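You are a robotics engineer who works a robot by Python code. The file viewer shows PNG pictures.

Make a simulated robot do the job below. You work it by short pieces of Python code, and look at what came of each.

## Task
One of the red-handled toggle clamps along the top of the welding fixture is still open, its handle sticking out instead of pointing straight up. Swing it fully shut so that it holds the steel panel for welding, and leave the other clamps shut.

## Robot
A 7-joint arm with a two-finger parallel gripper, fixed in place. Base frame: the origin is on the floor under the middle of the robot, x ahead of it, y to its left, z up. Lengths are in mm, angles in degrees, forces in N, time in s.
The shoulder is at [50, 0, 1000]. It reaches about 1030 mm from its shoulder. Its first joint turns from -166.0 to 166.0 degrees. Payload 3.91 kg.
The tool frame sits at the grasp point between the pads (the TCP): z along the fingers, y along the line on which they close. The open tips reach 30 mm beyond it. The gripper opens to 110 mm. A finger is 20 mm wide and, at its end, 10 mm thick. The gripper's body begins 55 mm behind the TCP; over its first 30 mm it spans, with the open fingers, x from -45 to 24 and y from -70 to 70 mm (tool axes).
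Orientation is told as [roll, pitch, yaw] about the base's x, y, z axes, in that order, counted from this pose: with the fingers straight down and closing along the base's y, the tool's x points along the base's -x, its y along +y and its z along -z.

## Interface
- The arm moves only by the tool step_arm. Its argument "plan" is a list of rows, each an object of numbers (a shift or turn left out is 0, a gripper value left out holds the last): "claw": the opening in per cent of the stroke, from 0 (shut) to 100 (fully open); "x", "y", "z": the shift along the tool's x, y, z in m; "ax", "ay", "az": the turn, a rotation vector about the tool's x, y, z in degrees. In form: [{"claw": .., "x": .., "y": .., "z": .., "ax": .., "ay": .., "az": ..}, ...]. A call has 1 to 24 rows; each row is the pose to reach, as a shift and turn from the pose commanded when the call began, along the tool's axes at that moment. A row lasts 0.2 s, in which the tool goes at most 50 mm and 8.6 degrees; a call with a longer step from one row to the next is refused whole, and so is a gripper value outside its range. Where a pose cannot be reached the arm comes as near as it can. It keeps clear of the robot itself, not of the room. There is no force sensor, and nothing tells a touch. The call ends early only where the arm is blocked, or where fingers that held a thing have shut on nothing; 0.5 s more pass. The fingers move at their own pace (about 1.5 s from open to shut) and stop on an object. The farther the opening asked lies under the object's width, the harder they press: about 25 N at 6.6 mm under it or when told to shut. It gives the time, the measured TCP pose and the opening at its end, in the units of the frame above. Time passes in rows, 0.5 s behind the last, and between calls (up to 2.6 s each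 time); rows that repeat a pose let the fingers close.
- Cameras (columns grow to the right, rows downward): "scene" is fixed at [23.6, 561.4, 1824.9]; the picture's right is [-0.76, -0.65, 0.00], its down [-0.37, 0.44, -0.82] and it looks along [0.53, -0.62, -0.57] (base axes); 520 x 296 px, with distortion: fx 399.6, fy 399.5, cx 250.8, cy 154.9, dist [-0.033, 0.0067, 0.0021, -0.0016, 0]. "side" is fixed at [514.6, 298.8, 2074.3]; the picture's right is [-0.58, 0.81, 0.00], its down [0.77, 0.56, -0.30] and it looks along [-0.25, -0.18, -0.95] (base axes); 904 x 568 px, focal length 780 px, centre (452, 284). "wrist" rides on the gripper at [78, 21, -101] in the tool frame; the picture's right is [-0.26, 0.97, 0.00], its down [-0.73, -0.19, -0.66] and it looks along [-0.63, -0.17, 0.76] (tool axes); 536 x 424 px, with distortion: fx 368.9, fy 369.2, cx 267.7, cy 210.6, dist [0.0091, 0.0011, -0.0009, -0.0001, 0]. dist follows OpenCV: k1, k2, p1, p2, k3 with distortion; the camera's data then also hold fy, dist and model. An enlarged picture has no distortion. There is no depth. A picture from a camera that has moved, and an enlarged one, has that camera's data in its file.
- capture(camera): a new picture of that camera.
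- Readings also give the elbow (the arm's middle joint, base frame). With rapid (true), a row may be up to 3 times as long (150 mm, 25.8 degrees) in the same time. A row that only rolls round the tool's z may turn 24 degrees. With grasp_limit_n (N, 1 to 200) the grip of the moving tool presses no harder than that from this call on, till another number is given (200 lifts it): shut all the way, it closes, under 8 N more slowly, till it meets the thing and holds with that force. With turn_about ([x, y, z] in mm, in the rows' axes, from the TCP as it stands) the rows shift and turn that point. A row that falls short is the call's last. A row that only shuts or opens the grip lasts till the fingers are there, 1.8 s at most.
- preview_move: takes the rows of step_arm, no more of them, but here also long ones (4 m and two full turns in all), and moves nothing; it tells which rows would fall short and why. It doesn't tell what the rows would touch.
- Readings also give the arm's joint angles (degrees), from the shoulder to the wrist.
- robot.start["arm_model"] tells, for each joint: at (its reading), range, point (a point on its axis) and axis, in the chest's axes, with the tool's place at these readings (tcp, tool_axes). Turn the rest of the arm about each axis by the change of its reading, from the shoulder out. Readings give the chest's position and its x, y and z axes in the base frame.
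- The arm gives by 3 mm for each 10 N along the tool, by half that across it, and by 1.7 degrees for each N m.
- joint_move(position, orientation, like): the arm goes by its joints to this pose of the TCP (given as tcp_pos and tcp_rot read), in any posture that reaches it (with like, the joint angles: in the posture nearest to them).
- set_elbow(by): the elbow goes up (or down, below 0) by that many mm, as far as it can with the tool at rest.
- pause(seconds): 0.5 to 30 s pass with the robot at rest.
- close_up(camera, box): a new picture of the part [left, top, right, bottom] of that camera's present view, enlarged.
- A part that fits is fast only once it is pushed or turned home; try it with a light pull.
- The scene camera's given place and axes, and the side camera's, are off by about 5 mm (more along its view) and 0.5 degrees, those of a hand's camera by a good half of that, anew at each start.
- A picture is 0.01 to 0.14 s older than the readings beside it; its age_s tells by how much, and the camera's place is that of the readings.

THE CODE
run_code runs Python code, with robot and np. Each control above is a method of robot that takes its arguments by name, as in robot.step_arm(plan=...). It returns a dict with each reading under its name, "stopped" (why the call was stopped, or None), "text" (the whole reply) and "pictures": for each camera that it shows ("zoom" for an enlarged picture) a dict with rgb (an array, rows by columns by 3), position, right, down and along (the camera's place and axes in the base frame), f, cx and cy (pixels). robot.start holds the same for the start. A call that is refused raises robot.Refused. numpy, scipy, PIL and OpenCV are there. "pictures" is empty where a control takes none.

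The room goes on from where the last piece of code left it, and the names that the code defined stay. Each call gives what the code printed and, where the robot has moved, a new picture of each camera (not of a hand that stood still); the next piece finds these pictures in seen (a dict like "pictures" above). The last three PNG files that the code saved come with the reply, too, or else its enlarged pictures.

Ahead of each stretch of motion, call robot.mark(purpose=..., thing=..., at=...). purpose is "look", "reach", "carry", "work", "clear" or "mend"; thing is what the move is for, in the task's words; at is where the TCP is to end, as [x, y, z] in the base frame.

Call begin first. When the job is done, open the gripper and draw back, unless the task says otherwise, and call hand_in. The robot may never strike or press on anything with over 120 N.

Request:
begin()

```text
The code runs in /workdir/runs/start0.
clock: 0.0
tcp_pos: [357.1, -7.1, 1257.1]
tcp_rot: [0.0, 0.0, 0.0]
opening: 110.2
joint angles: [-0.5, -17.9, -1.4, 106.4, -0.4, 91.4, -0.8]
elbow: [-37.8, -0.8, 1412.4]
chest position: [-0.4, 0.5, 1000.1]
chest axes: [[1.0, 0.0, 0.0], [0.0, 1.0, 0.0], [0.0, 0.0, 1.0]]
at 0 s; pictures: scene, wrist, side
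```

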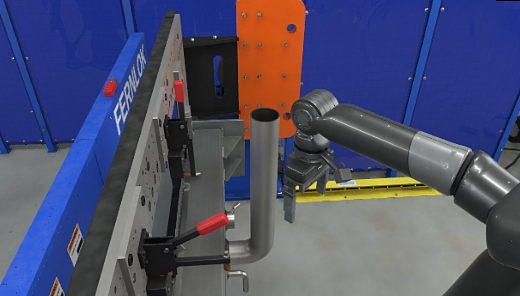

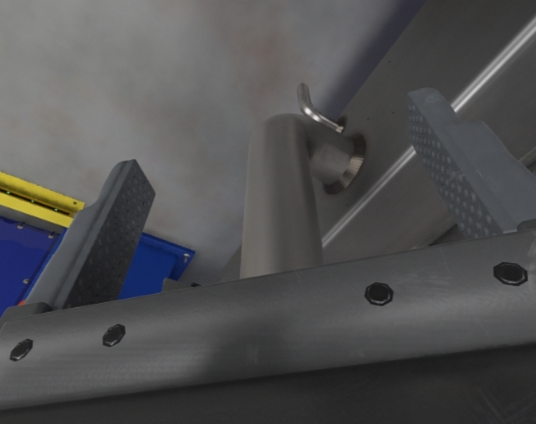

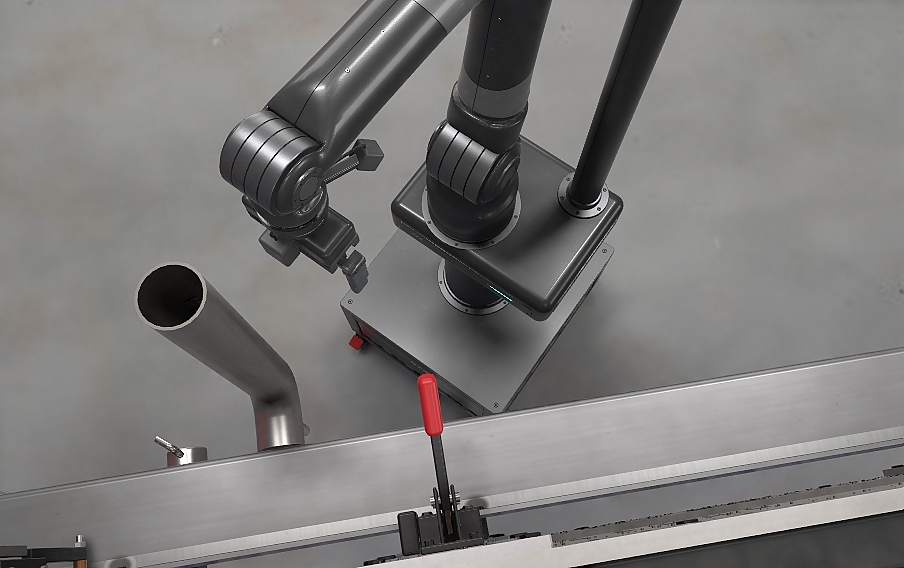

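```python
from PIL import Image
import json
print({k:v for k,v in robot.start.items() if k!='pictures'})
for k,p in robot.start['pictures'].items():
    print(k,{a:b for a,b in p.items() if a!='rgb'})
def sv(p,n): Image.fromarray(np.asarray(p['rgb']).astype(np.uint8)).save(n)
z1=robot.close_up(camera='scene',box=[120,190,270,296])['pictures']['zoom']; sv(z1,'z1.png')
z2=robot.close_up(camera='side',box=[350,360,550,568])['pictures']['zoom']; sv(z2,'z2.png')
z3=robot.close_up(camera='scene',box=[130,60,260,200])['pictures']['zoom']; sv(z3,'z3.png')
for z in (z1,z2,z3): print(z['rgb'].shape,{a:b for a,b in z.items() if a!='rgb'})
```

```text
{'stopped': None, 'text': 'clock: 0.0\ntcp_pos: [357.1, -7.1, 1257.1]\ntcp_rot: [0.0, 0.0, 0.0]\nopening: 110.2\njoint angles: [-0.5, -17.9, -1.4, 106.4, -0.4, 91.4, -0.8]\nelbow: [-37.8, -0.8, 1412.4]\nchest position: [-0.4, 0.5, 1000.1]\nchest axes: [[1.0, 0.0, 0.0], [0.0, 1.0, 0.0], [0.0, 0.0, 1.0]]', 'clock': 0.0, 'tcp_pos': [357.1, -7.1, 1257.1], 'tcp_rot': [0.0, 0.0, 0.0], 'opening': 110.2, 'joint angles': [-0.5, -17.9, -1.4, 106.4, -0.4, 91.4, -0.8], 'elbow': [-37.8, -0.8, 1412.4], 'chest position': [-0.4, 0.5, 1000.1], 'chest axes': [[1.0, 0.0, 0.0], [0.0, 1.0, 0.0], [0.0, 0.0, 1.0]], 'arm_model': {'at': [-0.48, -17.86, -1.38, 106.42, -0.42, 91.43, -0.84], 'range': [[-164.0, 164.0], [-84.0, 118.0], [-147.0, 147.0], [2.0, 147.0], [-164.0, 164.0], [-115.0, 115.0], [-172.0, 172.0]], 'point': [[50.0, 0.0, -179.8], [50.0, 0.0, 0.2], [11.3, -0.4, 120.2], [-41.1, -1.8, 412.1], [85.8, -3.9, 454.9], [357.7, -7.9, 461.7], [357.7, -7.9, 391.7]], 'axis': [[0.0, 0.0, -1.0], [-0.0084, 1.0, 0.0], [-0.3067, -0.0026, 0.9518], [0.0145, 0.9999, 0.0074], [0.9996, -0.0146, 0.0251], [0.0146, 0.9999, 0.0], [0.0001, 0.0, -1.0]], 'slides': [False, False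, False, False, False, False, False], 'tcp': [357.7, -7.9, 256.7], 'tool_axes': [[-1.0, -0.0001, -0.0001], [-0.0001, 1.0, 0.0], [0.0001, 0.0, -1.0]]}}
scene {'position': array([  23.6,  561.4, 1824.9]), 'right': array([-0.7601, -0.6498,  0.    ]), 'down': array([-0.3723,  0.4354, -0.8196]), 'along': array([ 0.5326, -0.623 , -0.5729]), 'f': 399.6, 'cx': 250.8, 'cy': 154.9, 'fy': 399.5, 'dist': array([-0.033 ,  0.0067,  0.0021, -0.0016,  0.    ]), 'model': 'radial', 'age_s': 0.102}
wrist {'position': array([ 278.4,   12.3, 1359.1]), 'right': array([ 0.2575,  0.9663, -0.0012]), 'down': array([ 0.7299, -0.1937,  0.6556]), 'along': array([ 0.6332, -0.1697, -0.7551]), 'f': 368.9, 'cx': 267.7, 'cy': 210.6, 'fy': 369.2, 'dist': array([ 0.0091,  0.0011, -0.0009, -0.0001,  0.    ]), 'model': 'radial', 'age_s': 0.052}
side {'position': array([ 514.6,  298.8, 2074.3]), 'right': array([-0.5833,  0.8122,  0.    ]), 'down': array([ 0.7735,  0.5556, -0.305 ]), 'along': array([-0.2477, -0.1779, -0.9524]), 'f': 780.3, 'cx': 452.0, 'cy': 284.0, 'age_s': 0.059}
(295, 520, 3) {'position': array([  23.6,  561.4, 1824.9]), 'right': array([-0.7601, -0.6498,  0.    ]), 'down': array([-0.3723,  0.4354, -0.8196]), 'along': array([ 0.5326, -0.623 , -0.5729]), 'f': 1107.2, 'cx': 415.1, 'cy': -97.3, 'age_s': 0.102}
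(568, 904, 3) {'position': array([ 514.6,  298.8, 2074.3]), 'right': array([-0.5833,  0.8122,  0.    ]), 'down': array([ 0.7735,  0.5556, -0.305 ]), 'along': array([-0.2477, -0.1779, -0.9524]), 'f': 2130.8, 'cx': 457.5, 'cy': -207.5, 'age_s': 0.059}
(295, 520, 3) {'position': array([  23.6,  561.4, 1824.9]), 'right': array([-0.7601, -0.6498,  0.    ]), 'down': array([-0.3723,  0.4354, -0.8196]), 'along': array([ 0.5326, -0.623 , -0.5729]), 'f': 838.7, 'cx': 377.5, 'cy': 200.4, 'age_s': 0.102}
at 0 s; pictures: z1.png, z2.png, z3.png
```

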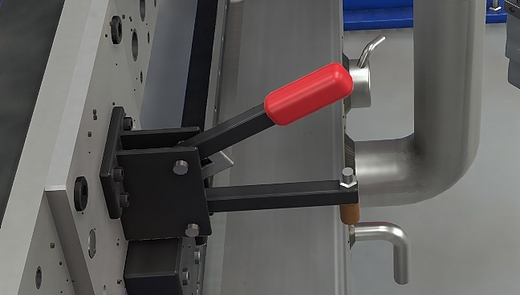

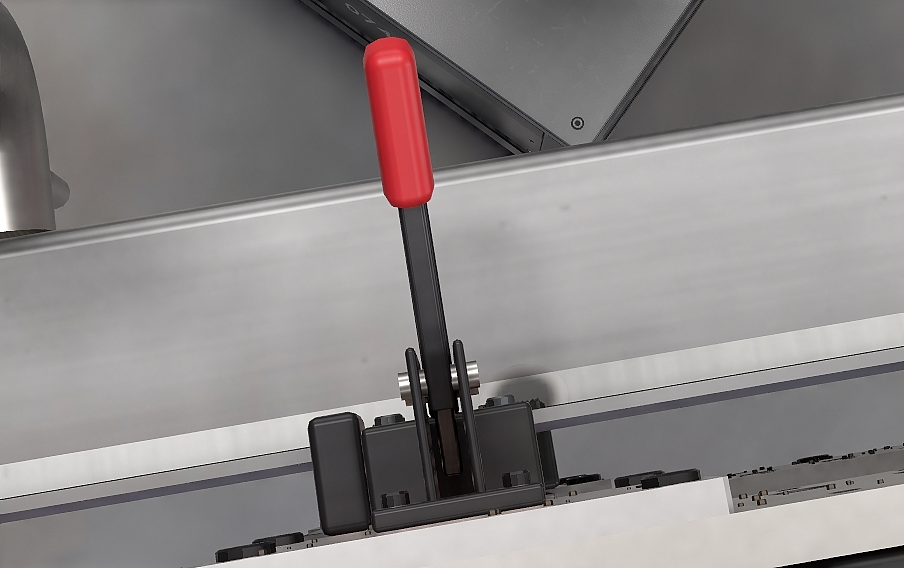

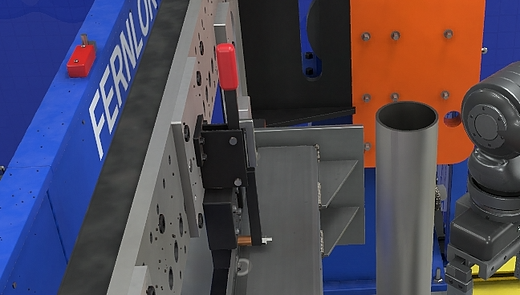

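```python
def up(p,n,s=2):
    im=Image.fromarray(np.asarray(p['rgb']).astype(np.uint8)); im=im.resize((im.width*s,im.height*s),Image.LANCZOS); im.save(n)
a1=robot.close_up(camera='scene',box=[135,230,221,279])['pictures']['zoom']; up(a1,'z1.png')
a2=robot.close_up(camera='scene',box=[165,203,251,252])['pictures']['zoom']; up(a2,'z2.png')
a3=robot.close_up(camera='side',box=[370,470,521,565])['pictures']['zoom']; sv(a3,'z3.png')
for z in (a1,a2,a3): print(z['rgb'].shape,{a:b for a,b in z.items() if a in('f','cx','cy')})
```

```text
(295, 520, 3) {'f': 2394.5, 'cx': 696.9, 'cy': -450.3}
(295, 520, 3) {'f': 2402.8, 'cx': 517.4, 'cy': -289.2}
(568, 904, 3) {'f': 4665.3, 'cx': 490.9, 'cy': -1112.1}
at 0 s; pictures: z1.png, z2.png, z3.png
```

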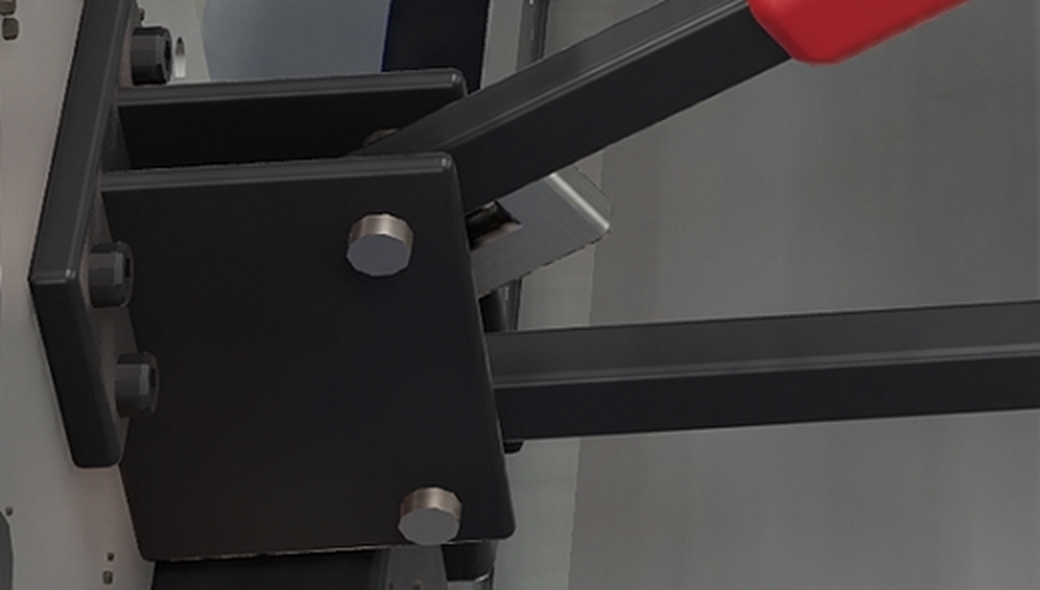

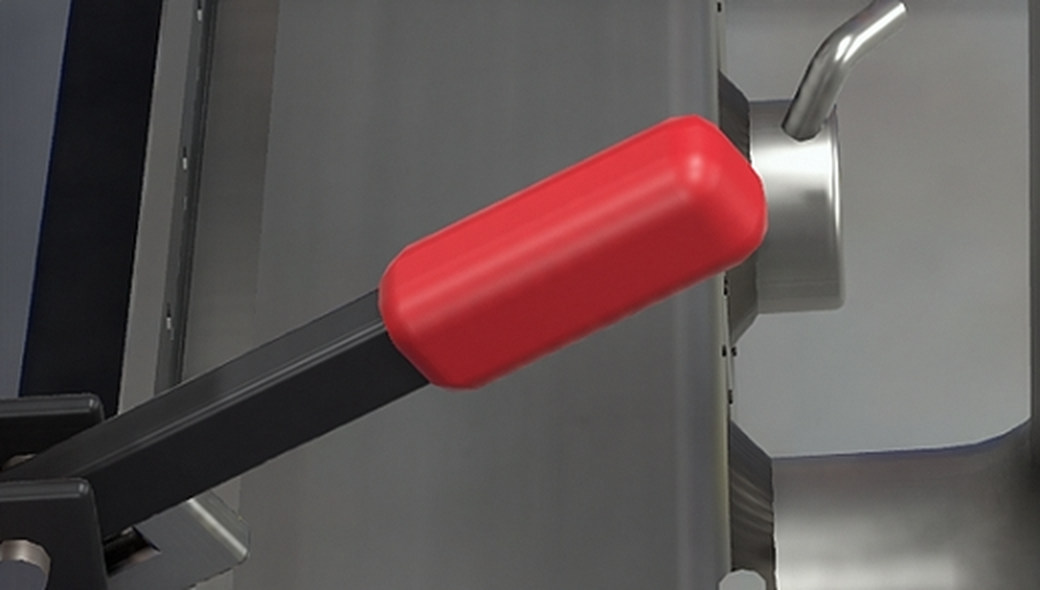

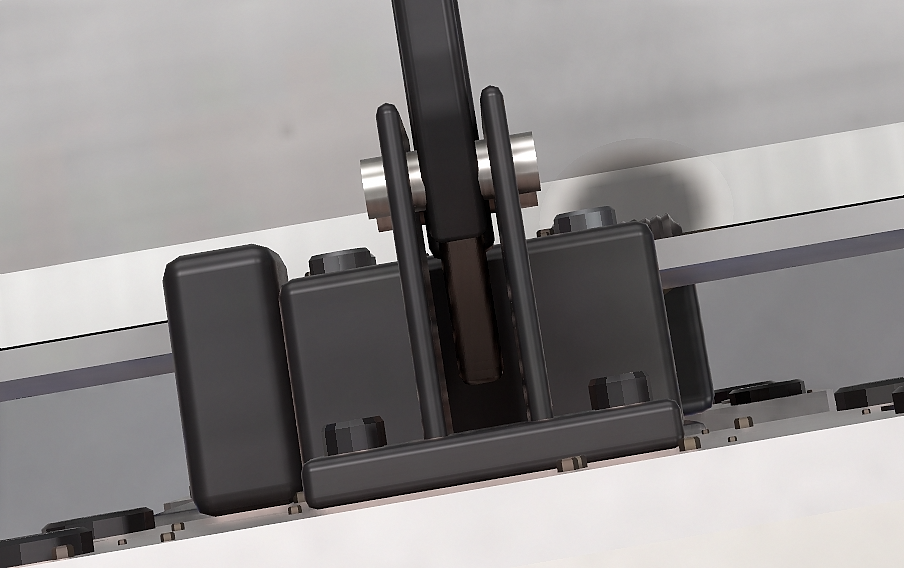

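```python
np.set_printoptions(precision=3,suppress=True)
import cv2
def ray(p,u,v):
    if 'dist' in p and p.get('dist') is not None:
        K=np.array([[p['f'],0,p['cx']],[0,p.get('fy',p['f']),p['cy']],[0,0,1]])
        x,y=cv2.undistortPoints(np.array([[[u,v]]],float),K,np.array(p['dist'],float))[0,0]
    else:
        x,y=(u-p['cx'])/p['f'],(v-p['cy'])/p['f']
    d=np.array(p['along'])+x*np.array(p['right'])+y*np.array(p['down'])
    return np.array(p['position'],float),d/np.linalg.norm(d)
def tri(*rs):
    A=np.zeros((3,3));b=np.zeros(3)
    for o,d in rs:
        M=np.eye(3)-np.outer(d,d);A+=M;b+=M@o
    X=np.linalg.solve(A,b)
    return X,[round(float(np.linalg.norm(np.cross(X-o,d))),1) for o,d in rs]
def proj(p,X):
    X=np.array(X,float)-p['position']
    x,y=X@p['right']/(X@p['along']),X@p['down']/(X@p['along'])
    if p.get('dist') is not None:
        k1,k2,p1,p2,k3=p['dist'];r2=x*x+y*y;s=1+k1*r2+k2*r2*r2
        x,y=x*s+2*p1*x*y+p2*(r2+2*x*x),y*s+p1*(r2+2*y*y)+2*p2*x*y
    return np.array([p['cx']+p['f']*x,p['cy']+p.get('fy',p['f'])*y])
S=robot.start['pictures']
P={}
P['pin']=tri(ray(a1,379/2,255/2),ray(a3,537,161))
P['plN']=tri(ray(a1,447/2,160/2),ray(a3,491,92))
P['plF']=tri(ray(a1,455/2,75/2),ray(a3,386,108))
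P['plNb']=tri(ray(a1,103/2,180/2),ray(a3,540,420))
P['plFb']=tri(ray(a1,120/2,95/2),ray(a3,434,437))
P['base']=tri(ray(a1,75/2,275/2),ray(a3,676,405))
P['tip']=tri(ray(a2,730/2,185/2),ray(z2,388,45))
P['redb']=tri(ray(a2,410/2,330/2),ray(z2,410,203))
P['pipe']=tri(ray(z3,407,116),ray(S['side'],170,295))
for k,v in P.items(): print(k,v)
b1=robot.close_up(camera='side',box=[355,360,506,455])['pictures']['zoom']; sv(b1,'z1.png')
b2=robot.close_up(camera='scene',box=[130,65,240,135])['pictures']['zoom']; up(b2,'z2.png')
b3=robot.close_up(camera='scene',box=[130,115,240,185])['pictures']['zoom']; up(b3,'z3.png')
```

```text
pin (array([ 478.476,  280.296, 1247.062]), [4.5, 4.5])
plN (array([ 474.433,  267.778, 1261.022]), [4.4, 4.4])
plF (array([ 487.03 ,  255.121, 1261.222]), [4.2, 4.2])
plNb (array([ 512.553,  304.955, 1260.44 ]), [4.5, 4.5])
plFb (array([ 524.96 ,  292.272, 1260.518]), [4.5, 4.5])
base (array([ 497.353,  321.42 , 1264.079]), [4.9, 4.9])
tip (array([ 406.872,  189.032, 1310.047]), [3.1, 3.1])
redb (array([ 444.819,  224.954, 1281.177]), [4.8, 4.8])
pipe (array([ 494.198,  -30.781, 1400.703]), [3.5, 3.5])
at 0 s; pictures: z1.png, z2.png, z3.png
```

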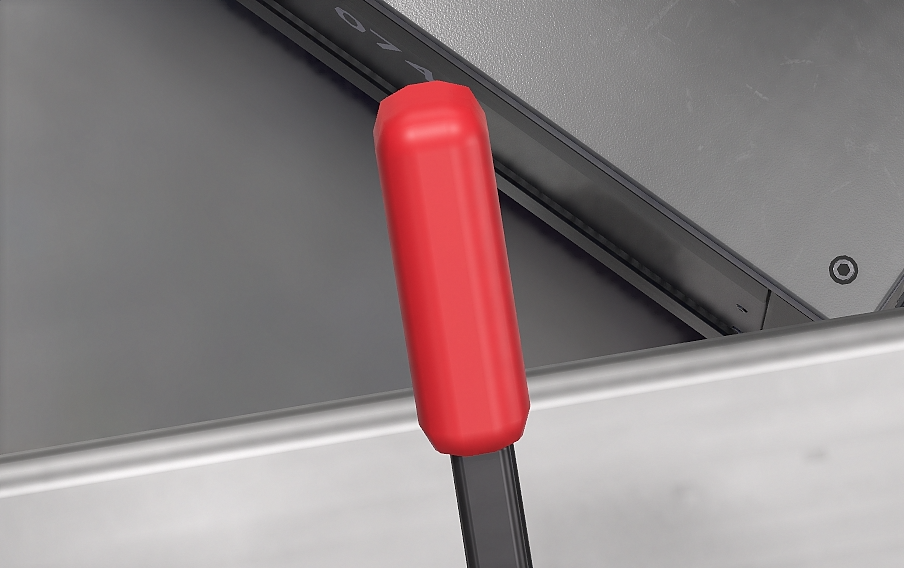

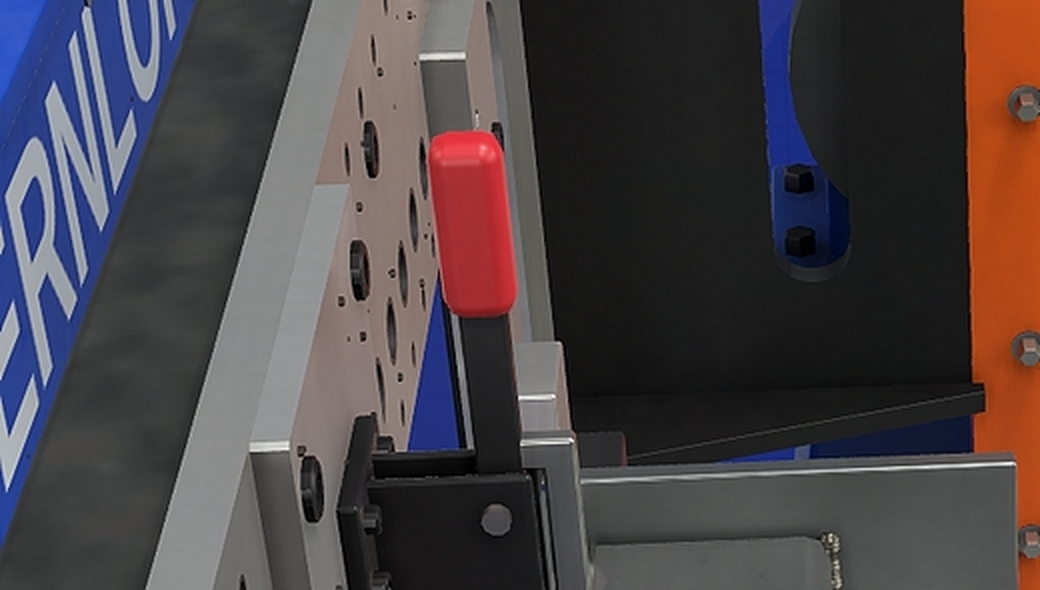

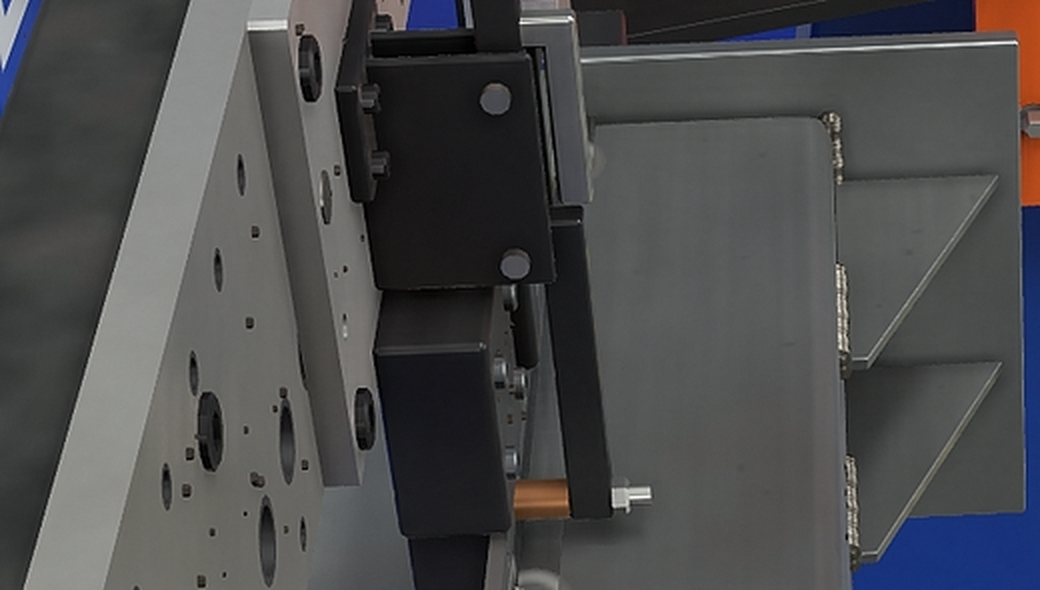

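```python
from PIL import ImageDraw
from scipy.spatial.transform import Rotation as Rot
R0=np.diag([-1.,1,-1])
def Rof(rpy): return Rot.from_euler('xyz',rpy,degrees=True).as_matrix()@R0
def draw(p,pts,n,s=1):
    im=Image.fromarray(np.asarray(p['rgb']).astype(np.uint8)); im=im.resize((im.width*s,im.height*s),Image.LANCZOS)
    d=ImageDraw.Draw(im)
    for X in pts:
        u,v=proj(p,X)*s; d.ellipse([u-2,v-2,u+2,v+2],fill=(0,255,0))
    im.save(n)
T=np.array(robot.start['tcp_pos']);R=Rof(robot.start['tcp_rot'])
tips=[T+R@np.array([x,y,30]) for x in(-10,10) for y in(-65,-55,55,65)]
c1=robot.close_up(camera='scene',box=[265,160,365,230])['pictures']['zoom']; draw(c1,tips,'z1.png',2)
c2=robot.close_up(camera='side',box=[250,205,401,300])['pictures']['zoom']; draw(c2,tips,'z2.png')
draw(S['wrist'],tips,'z3.png',2)
```

```text
at 0 s; pictures: z1.png, z2.png, z3.png
```

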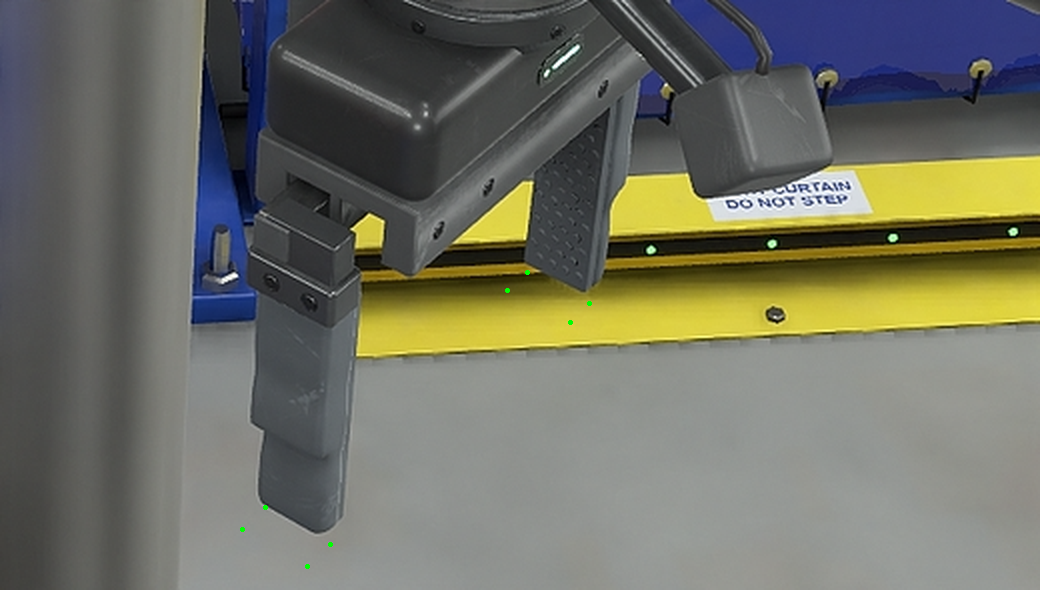

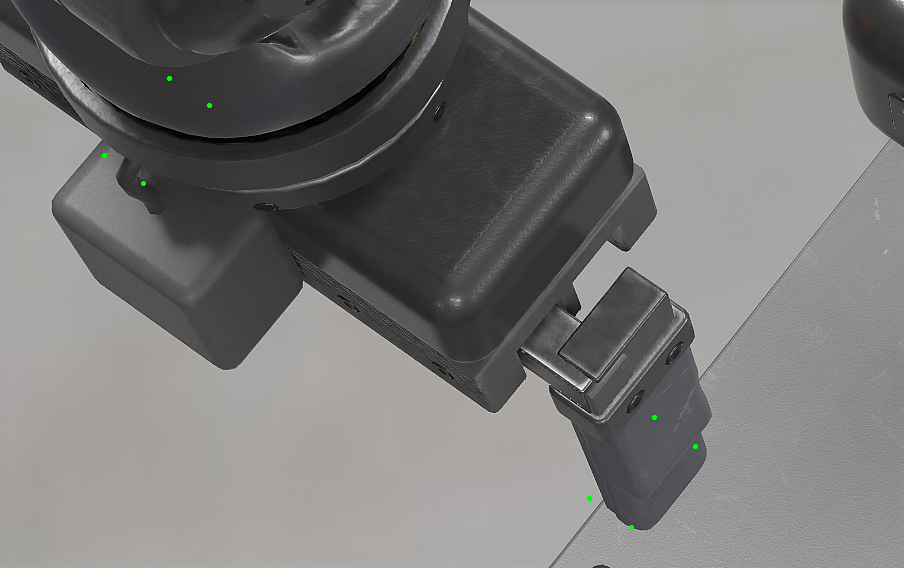

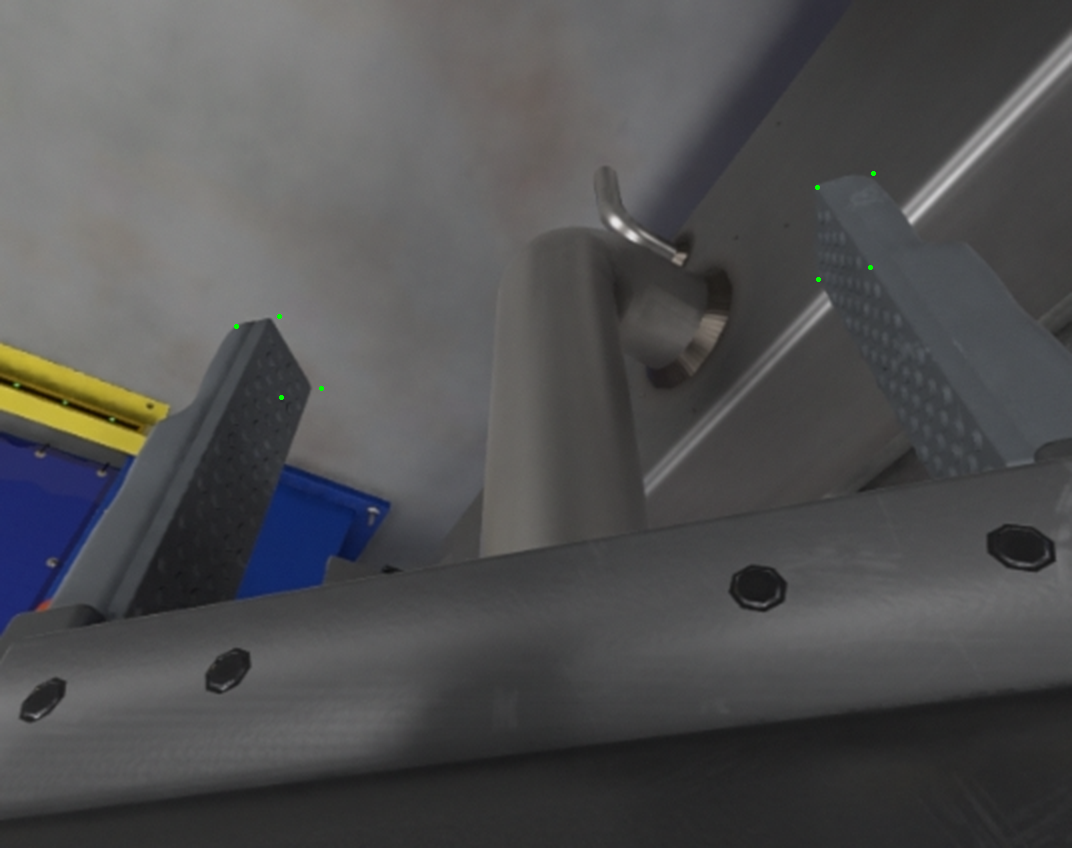

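```python
off={'scene':np.array([18,-32])/2/c1['f'],'side':np.array([15,10])/c2['f']}
print(off)
def cor(p):
    k='scene' if abs(p['position'][0]-23.6)<1 else 'side'
    q=dict(p); q['cx']=p['cx']+off[k][0]*p['f']; q['cy']=p['cy']+off[k][1]*p['f']; return q
def rr(p,u,v): return ray(cor(p),u,v)
def meas():
    P={}
    P['pin']=tri(rr(a1,379/2,255/2),rr(a3,537,161))
    P['plN']=tri(rr(a1,447/2,160/2),rr(a3,491,92))
    P['plF']=tri(rr(a1,455/2,75/2),rr(a3,386,108))
    P['plNb']=tri(rr(a1,103/2,180/2),rr(a3,540,420))
    P['plFb']=tri(rr(a1,120/2,95/2),rr(a3,434,437))
    P['base']=tri(rr(a1,75/2,275/2),rr(a3,676,405))
    P['tip']=tri(rr(a2,735/2,182/2),rr(b1,428,100))
    P['tipc']=tri(rr(a2,695/2,168/2),rr(b1,456,130))
    P['redb']=tri(rr(a2,410/2,330/2),rr(b1,478,435))
    P['pipe']=tri(rr(z3,407,116),rr(S['side'],170,295))
    P['plate']=tri(rr(z1,66,187),rr(z2,723,477))
    return P
P=meas()
for k,v in P.items(): print(k,v)
def onz(r,z): o,d=r; return o+d*(z-o[2])/d[2]
e1=onz(rr(S['side'],0,497),1100);e2=onz(rr(S['side'],903,348),1100)
a=(e1-e2)/np.linalg.norm(e1-e2); n=np.array([a[1],-a[0],0]); Z=np.array([0,0,1.]); print(a,n,np.degrees(np.arctan2(-n[1],-n[0])))
mid=(P['plN'][0]+P['plF'][0])/2
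piv=P['pin'][0]+a*((mid-P['pin'][0])@a); print(piv)
def loc(X): X=np.array(X)-piv; return np.array([X@n,X@a,X[2]])
for k,v in P.items(): print(k,loc(v[0]))
def onpl(r,l=0): o,d=r; return o+d*(((piv+a*l)-o)@a)/(d@a)
for nm,(p,u,v) in dict(bolt=(z1,348,171),armend=(z1,358,195),padend=(z1,350,222),tip=(a2,735/2,182/2),redb=(a2,410/2,330/2)).items(): print(nm,loc(onpl(rr(p,u,v))))
print(loc(T))
```

```text
{'scene': array([ 0.005, -0.01 ]), 'side': array([0.003, 0.002])}
pin (array([ 480.227,  280.489, 1237.03 ]), [0.5, 0.5])
plN (array([ 476.159,  267.845, 1251.137]), [0.4, 0.4])
plF (array([ 488.942,  255.074, 1251.109]), [0.1, 0.1])
plNb (array([ 514.577,  305.461, 1250.503]), [0.7, 0.7])
plFb (array([ 527.187,  292.667, 1250.324]), [0.6, 0.6])
base (array([ 499.136,  322.058, 1254.499]), [1.2, 1.2])
tip (array([ 408.042,  187.893, 1301.095]), [0.5, 0.5])
tipc (array([ 409.985,  195.106, 1307.893]), [0.1, 0.1])
redb (array([ 445.364,  224.472, 1272.403]), [0.0, 0.0])
pipe (array([ 496.928,  -34.048, 1391.089]), [1.3, 1.3])
plate (array([ 462.186,  368.995, 1313.061]), [1.0, 1.0])
[ 0.707 -0.707  0.   ] [-0.707 -0.707  0.   ] 45.003447624391235
[ 490.904  269.814 1237.03 ]
pin [  0.    -15.099   0.   ]
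plN [11.817 -9.035 14.107]
plF [11.81   9.035 14.079]
plNb [-41.946  -8.464  13.473]
plFb [-41.816   9.499  13.295]
base [-42.765 -31.119  17.47 ]
tip [116.519  -0.672  64.065]
tipc [110.044  -4.399  70.863]
redb [64.263 -0.144 35.373]
pipe [210.617 219.11  154.059]
plate [-49.83  -90.435  76.031]
bolt [113.911  -0.    -28.537]
armend [120.19   -0.    -54.988]
padend [113.283  -0.    -84.614]
tip [116.055  -0.     63.224]
redb [64.23  -0.    35.219]
[290.427 101.177  20.07 ]
at 0 s; pictures: none, as the robot has not moved
```

```python
def Rtool(phi):
    p=np.radians(phi); z=-n*np.cos(p)-Z*np.sin(p); x=n*np.sin(p)-Z*np.cos(p)
    return np.column_stack([x,np.cross(z,x),z])
Et=np.array([-10,0,30.])
def tcp_for(th,phi=15,r=112,gap=0):
    t_=np.radians(th); h=n*np.cos(t_)+Z*np.sin(t_); t=-n*np.sin(t_)+Z*np.cos(t_)
    return piv+r*h-(12+gap)*t-Rtool(phi)@Et
def rows(poses,T0,Rc,claw=None):
    out=[]
    for i,(p,Rm) in enumerate(poses):
        d=Rc.T@(p-T0)/1000; w=Rot.from_matrix(Rc.T@Rm).as_rotvec(degrees=True)
        r=dict(x=float(d[0]),y=float(d[1]),z=float(d[2]),ax=float(w[0]),ay=float(w[1]),az=float(w[2]))
        if claw is not None: r['claw']=float(claw[i] if hasattr(claw,'__len__') else claw)
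        out.append(r)
    return out
Tc,Rc=T.copy(),R.copy()
Tg=tcp_for(28.8,gap=12);Rg=Rtool(15); print(Tg,loc(Tg))
w=Rot.from_matrix(Rc.T@Rg).as_rotvec(); print(np.degrees(np.linalg.norm(w)))
N=16; poses=[]
C=Tg+n*80
ease=lambda u:0.5-0.5*np.cos(np.pi*np.clip(u,0,1))
for i in range(1,N+1):
    u=ease(i/N); v=0.5*ease(i/(N-2))+0.5*min(1,i/(N-2))
    p=(1-u)**2*Tc+2*u*(1-u)*C+u*u*Tg
    poses.append((p,Rc@Rot.from_rotvec(w*v).as_matrix()))
body=np.array([[x,y,z] for x in(-60,24) for y in(-80,0,80) for z in(-55,-85)]+[[x,y,30] for x in(-10,10) for y in(-65,65)])
for p,Rm in poses:
    B=p+body@Rm.T
    print(loc(p+Rm@Et),'pipe gap',round(np.linalg.norm(B[:,:2]-P['pipe'][0][:2],axis=1).min()-32))
plan1=rows(poses,Tc,Rc,claw=[max(0,100-10*(i+1)) for i in range(N)])
print(robot.preview_move(plan=plan1)['text'])
print(robot.preview_move(plan=rows(poses+[(tcp_for(t),Rg) for t in(30,40,50,60,70,80,90,98)],Tc,Rc))['text'])
```

```text
[ 391.014  169.912 1268.06 ] [141.274  -0.     31.03 ]
85.73081061767783
[280.279 106.73   -9.151] pipe gap 56
[274.105 101.556  -7.661] pipe gap 62
[265.034  93.175  -5.436] pipe gap 60
[253.39   82.303  -2.494] pipe gap 59
[239.614  69.836   1.085] pipe gap 61
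[224.247  56.742   5.168] pipe gap 65
[207.895  43.952   9.565] pipe gap 72
[191.199  32.262  14.054] pipe gap 80
[174.79   22.252  18.409] pipe gap 87
[159.268  14.244  22.425] pipe gap 94
[145.172   8.287  25.947] pipe gap 100
[132.974   4.198  28.881] pipe gap 104
[123.071   1.627  31.196] pipe gap 107
[115.782   0.147  32.909] pipe gap 107
[111.245   0.009  32.924] pipe gap 107
[109.708  -0.     32.925] pipe gap 107
every row is in reach
every row is in reach
at 0 s; pictures: scene, wrist, side
```

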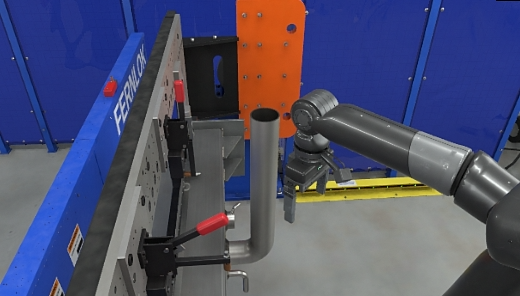

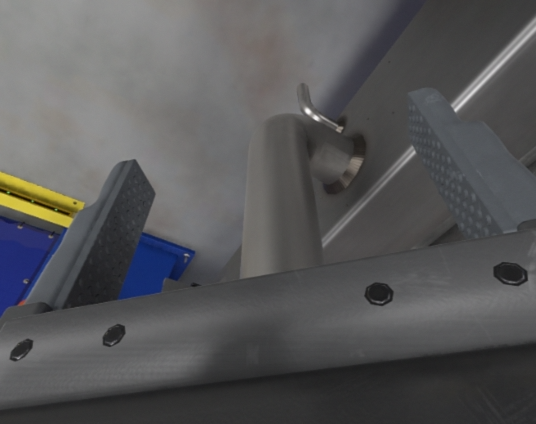

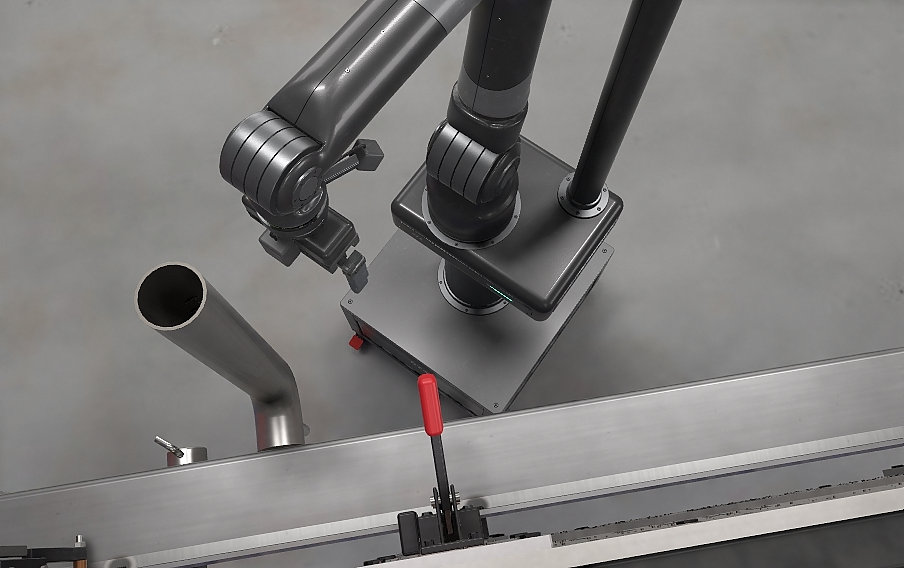

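```python
robot.mark(purpose='reach',thing='red handle of the open toggle clamp',at=[float(x) for x in Tg])
r=robot.step_arm(plan=plan1); print(r['text'])
Tc,Rc=Tg.copy(),Rg.copy()
def look(r):
    T=np.array(r['tcp_pos']);R=Rof(r['tcp_rot'])
    print('tcp',loc(T),'edge',loc(T+R@Et),'cmd edge',loc(Tc+Rc@Et),'rot err',Rot.from_matrix(Rc.T@R).as_rotvec(degrees=True))
    tips=[T+R@np.array([x,y,30]) for x in(-10,10) for y in(-10,10)]
    d1=robot.close_up(camera='scene',box=[120,175,290,296])['pictures']['zoom']; draw(cor(d1),tips+[piv,piv+133*Z],'z1.png',2)
    d2=robot.close_up(camera='side',box=[330,340,550,568])['pictures']['zoom']; draw(cor(d2),tips+[piv,piv+133*Z],'z2.png')
    d3=robot.capture(camera='wrist')['pictures']['wrist']; draw(d3,tips+[piv,piv+133*Z],'z3.png',2)
    return d1,d2,d3
d1,d2,d3=look(r)
```

```text
clock: 3.6
tcp_pos: [392.2, 168.5, 1265.9]
tcp_rot: [-0.9, -75.0, 45.8]
opening: 0.3
joint angles: [-55.3, -39.5, -25.7, 136.2, 34.6, 9.1, -52.6]
elbow: [-72.3, -205.6, 1346.2]
joints allow a turn about the tool's z of: [260.0, -220.0]
chest position: [-0.4, 0.5, 1000.1]
chest axes: [[1.0, 0.0, 0.0], [0.0, 1.0, 0.0], [0.0, 0.0, 1.0]]
tcp [141.434   1.837  28.87 ] edge [109.868   1.869  30.766] cmd edge [109.708  -0.     32.925] rot err [ 0.131 -0.002 -0.206]
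at 4 s; pictures: scene, wrist, side, z1.png, z2.png, z3.png
```

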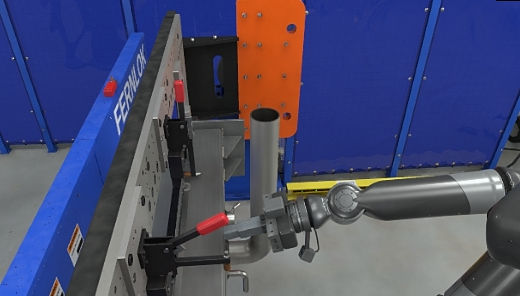

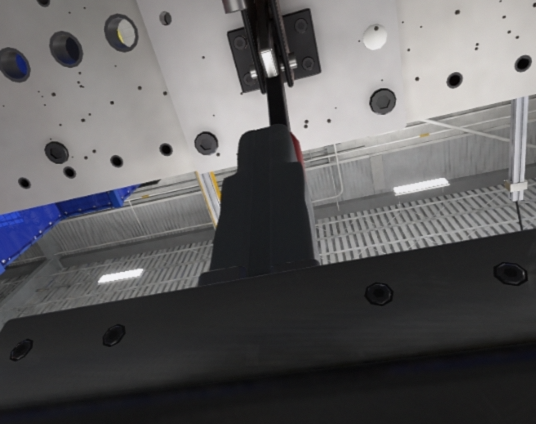

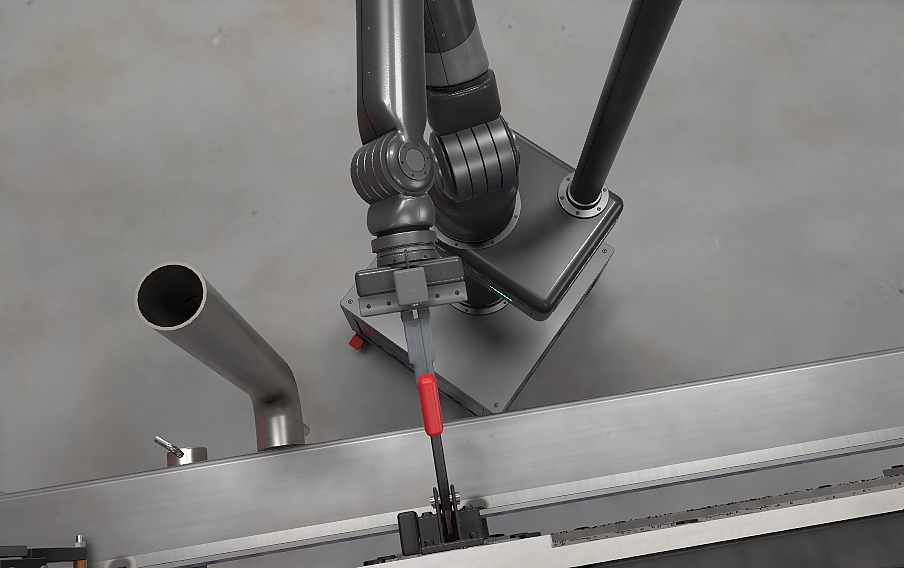

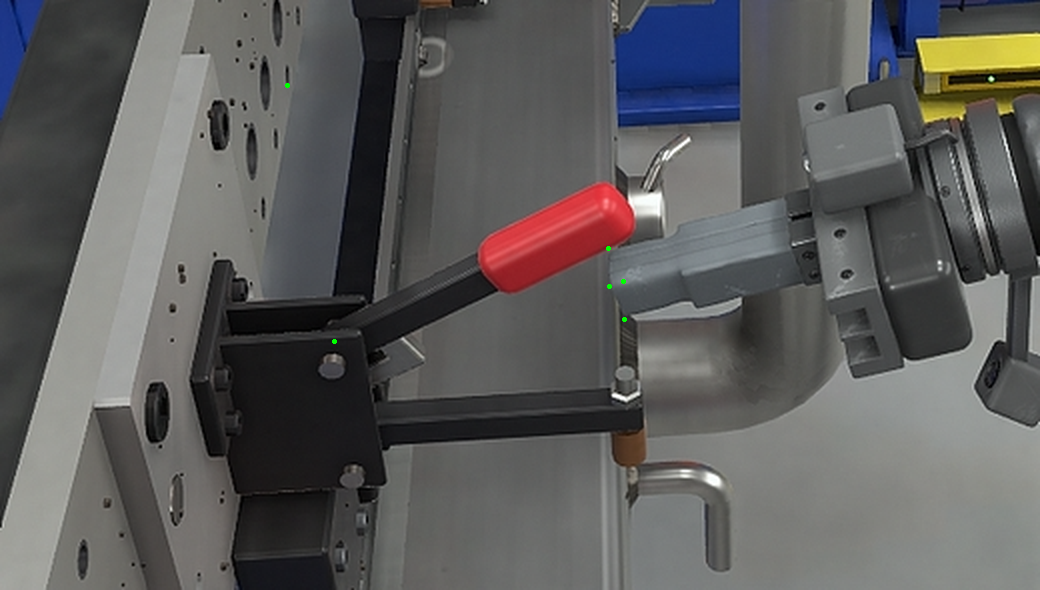

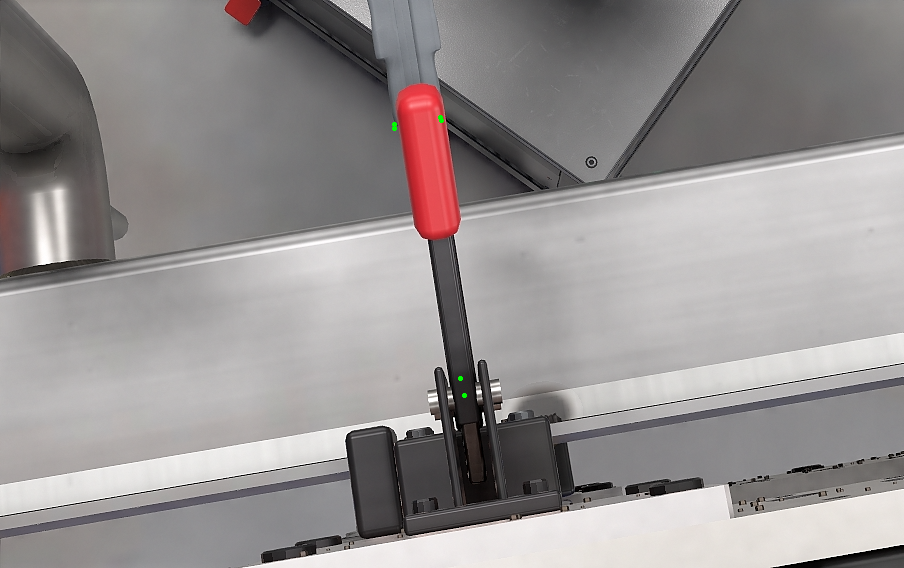

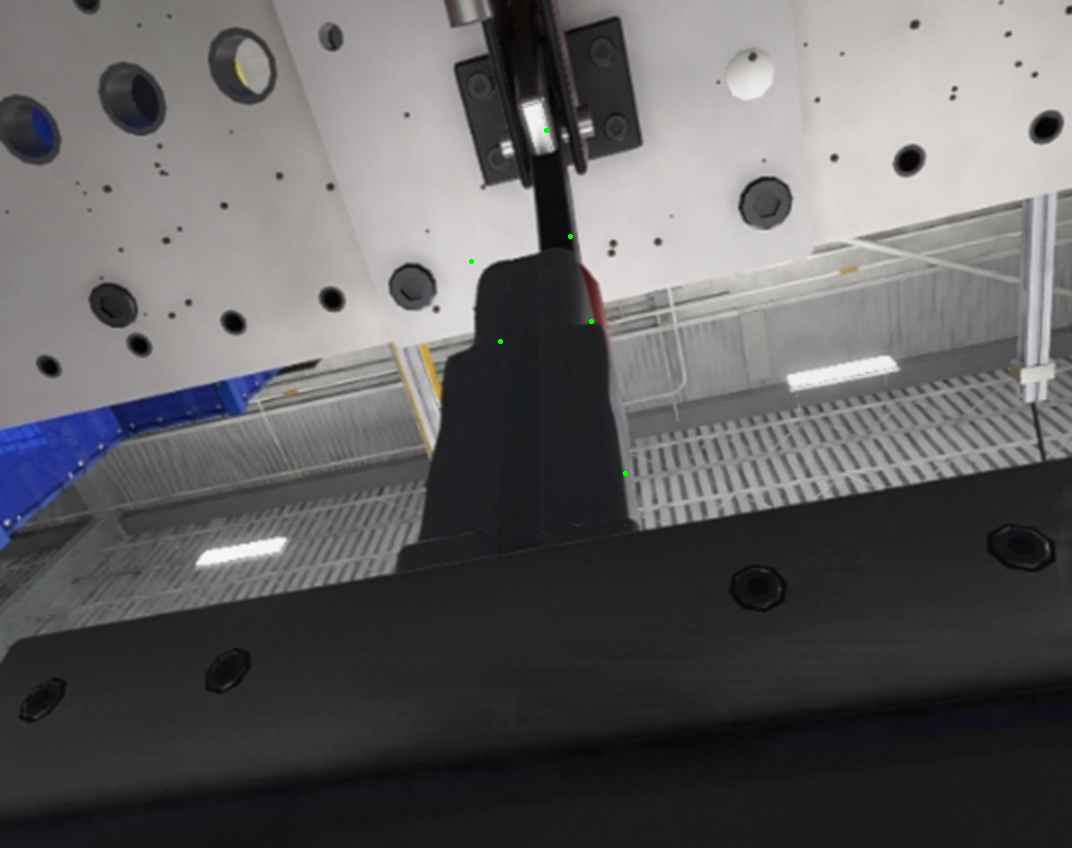

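```python
ths=[26,30,36,43,50,57,64,70,75,79,83,86,88.5,90.5,92]
poses=[]
for t in ths:
    ph=15+5*(t-26)/66
    poses.append((tcp_for(t,phi=ph)-1.5*a+Z*1.0,Rtool(ph)))
plan2=rows(poses,Tc,Rc)
print(robot.preview_move(plan=plan2)['text'])
robot.mark(purpose='work',thing='red handle of the open toggle clamp',at=[float(x) for x in poses[-1][0]])
r=robot.step_arm(plan=plan2); print(r['text'])
Tc,Rc=poses[-1]
d1,d2,d3=look(r)
```

```text
every row is in reach
clock: 6.9
tcp_pos: [457.7, 238.3, 1350.5]
tcp_rot: [-0.2, -69.9, 45.4]
opening: 0.3
joint angles: [-46.5, -22.0, -17.7, 114.3, 32.9, 22.4, -42.6]
elbow: [-23.5, -96.6, 1403.2]
joints allow a turn about the tool's z of: [240.0, -210.0]
chest position: [-0.7, 0.3, 1000.1]
chest axes: [[1.0, 0.0, 0.0004], [0.0, 1.0, 0.0003], [-0.0004, -0.0003, 1.0]]
tcp [ 45.762  -1.198 113.47 ] edge [ 14.153  -1.312 112.551] cmd edge [  8.084  -1.5   113.351] rot err [-0.173  0.1   -0.136]
at 7 s; pictures: scene, wrist, side, z1.png, z2.png, z3.png
```

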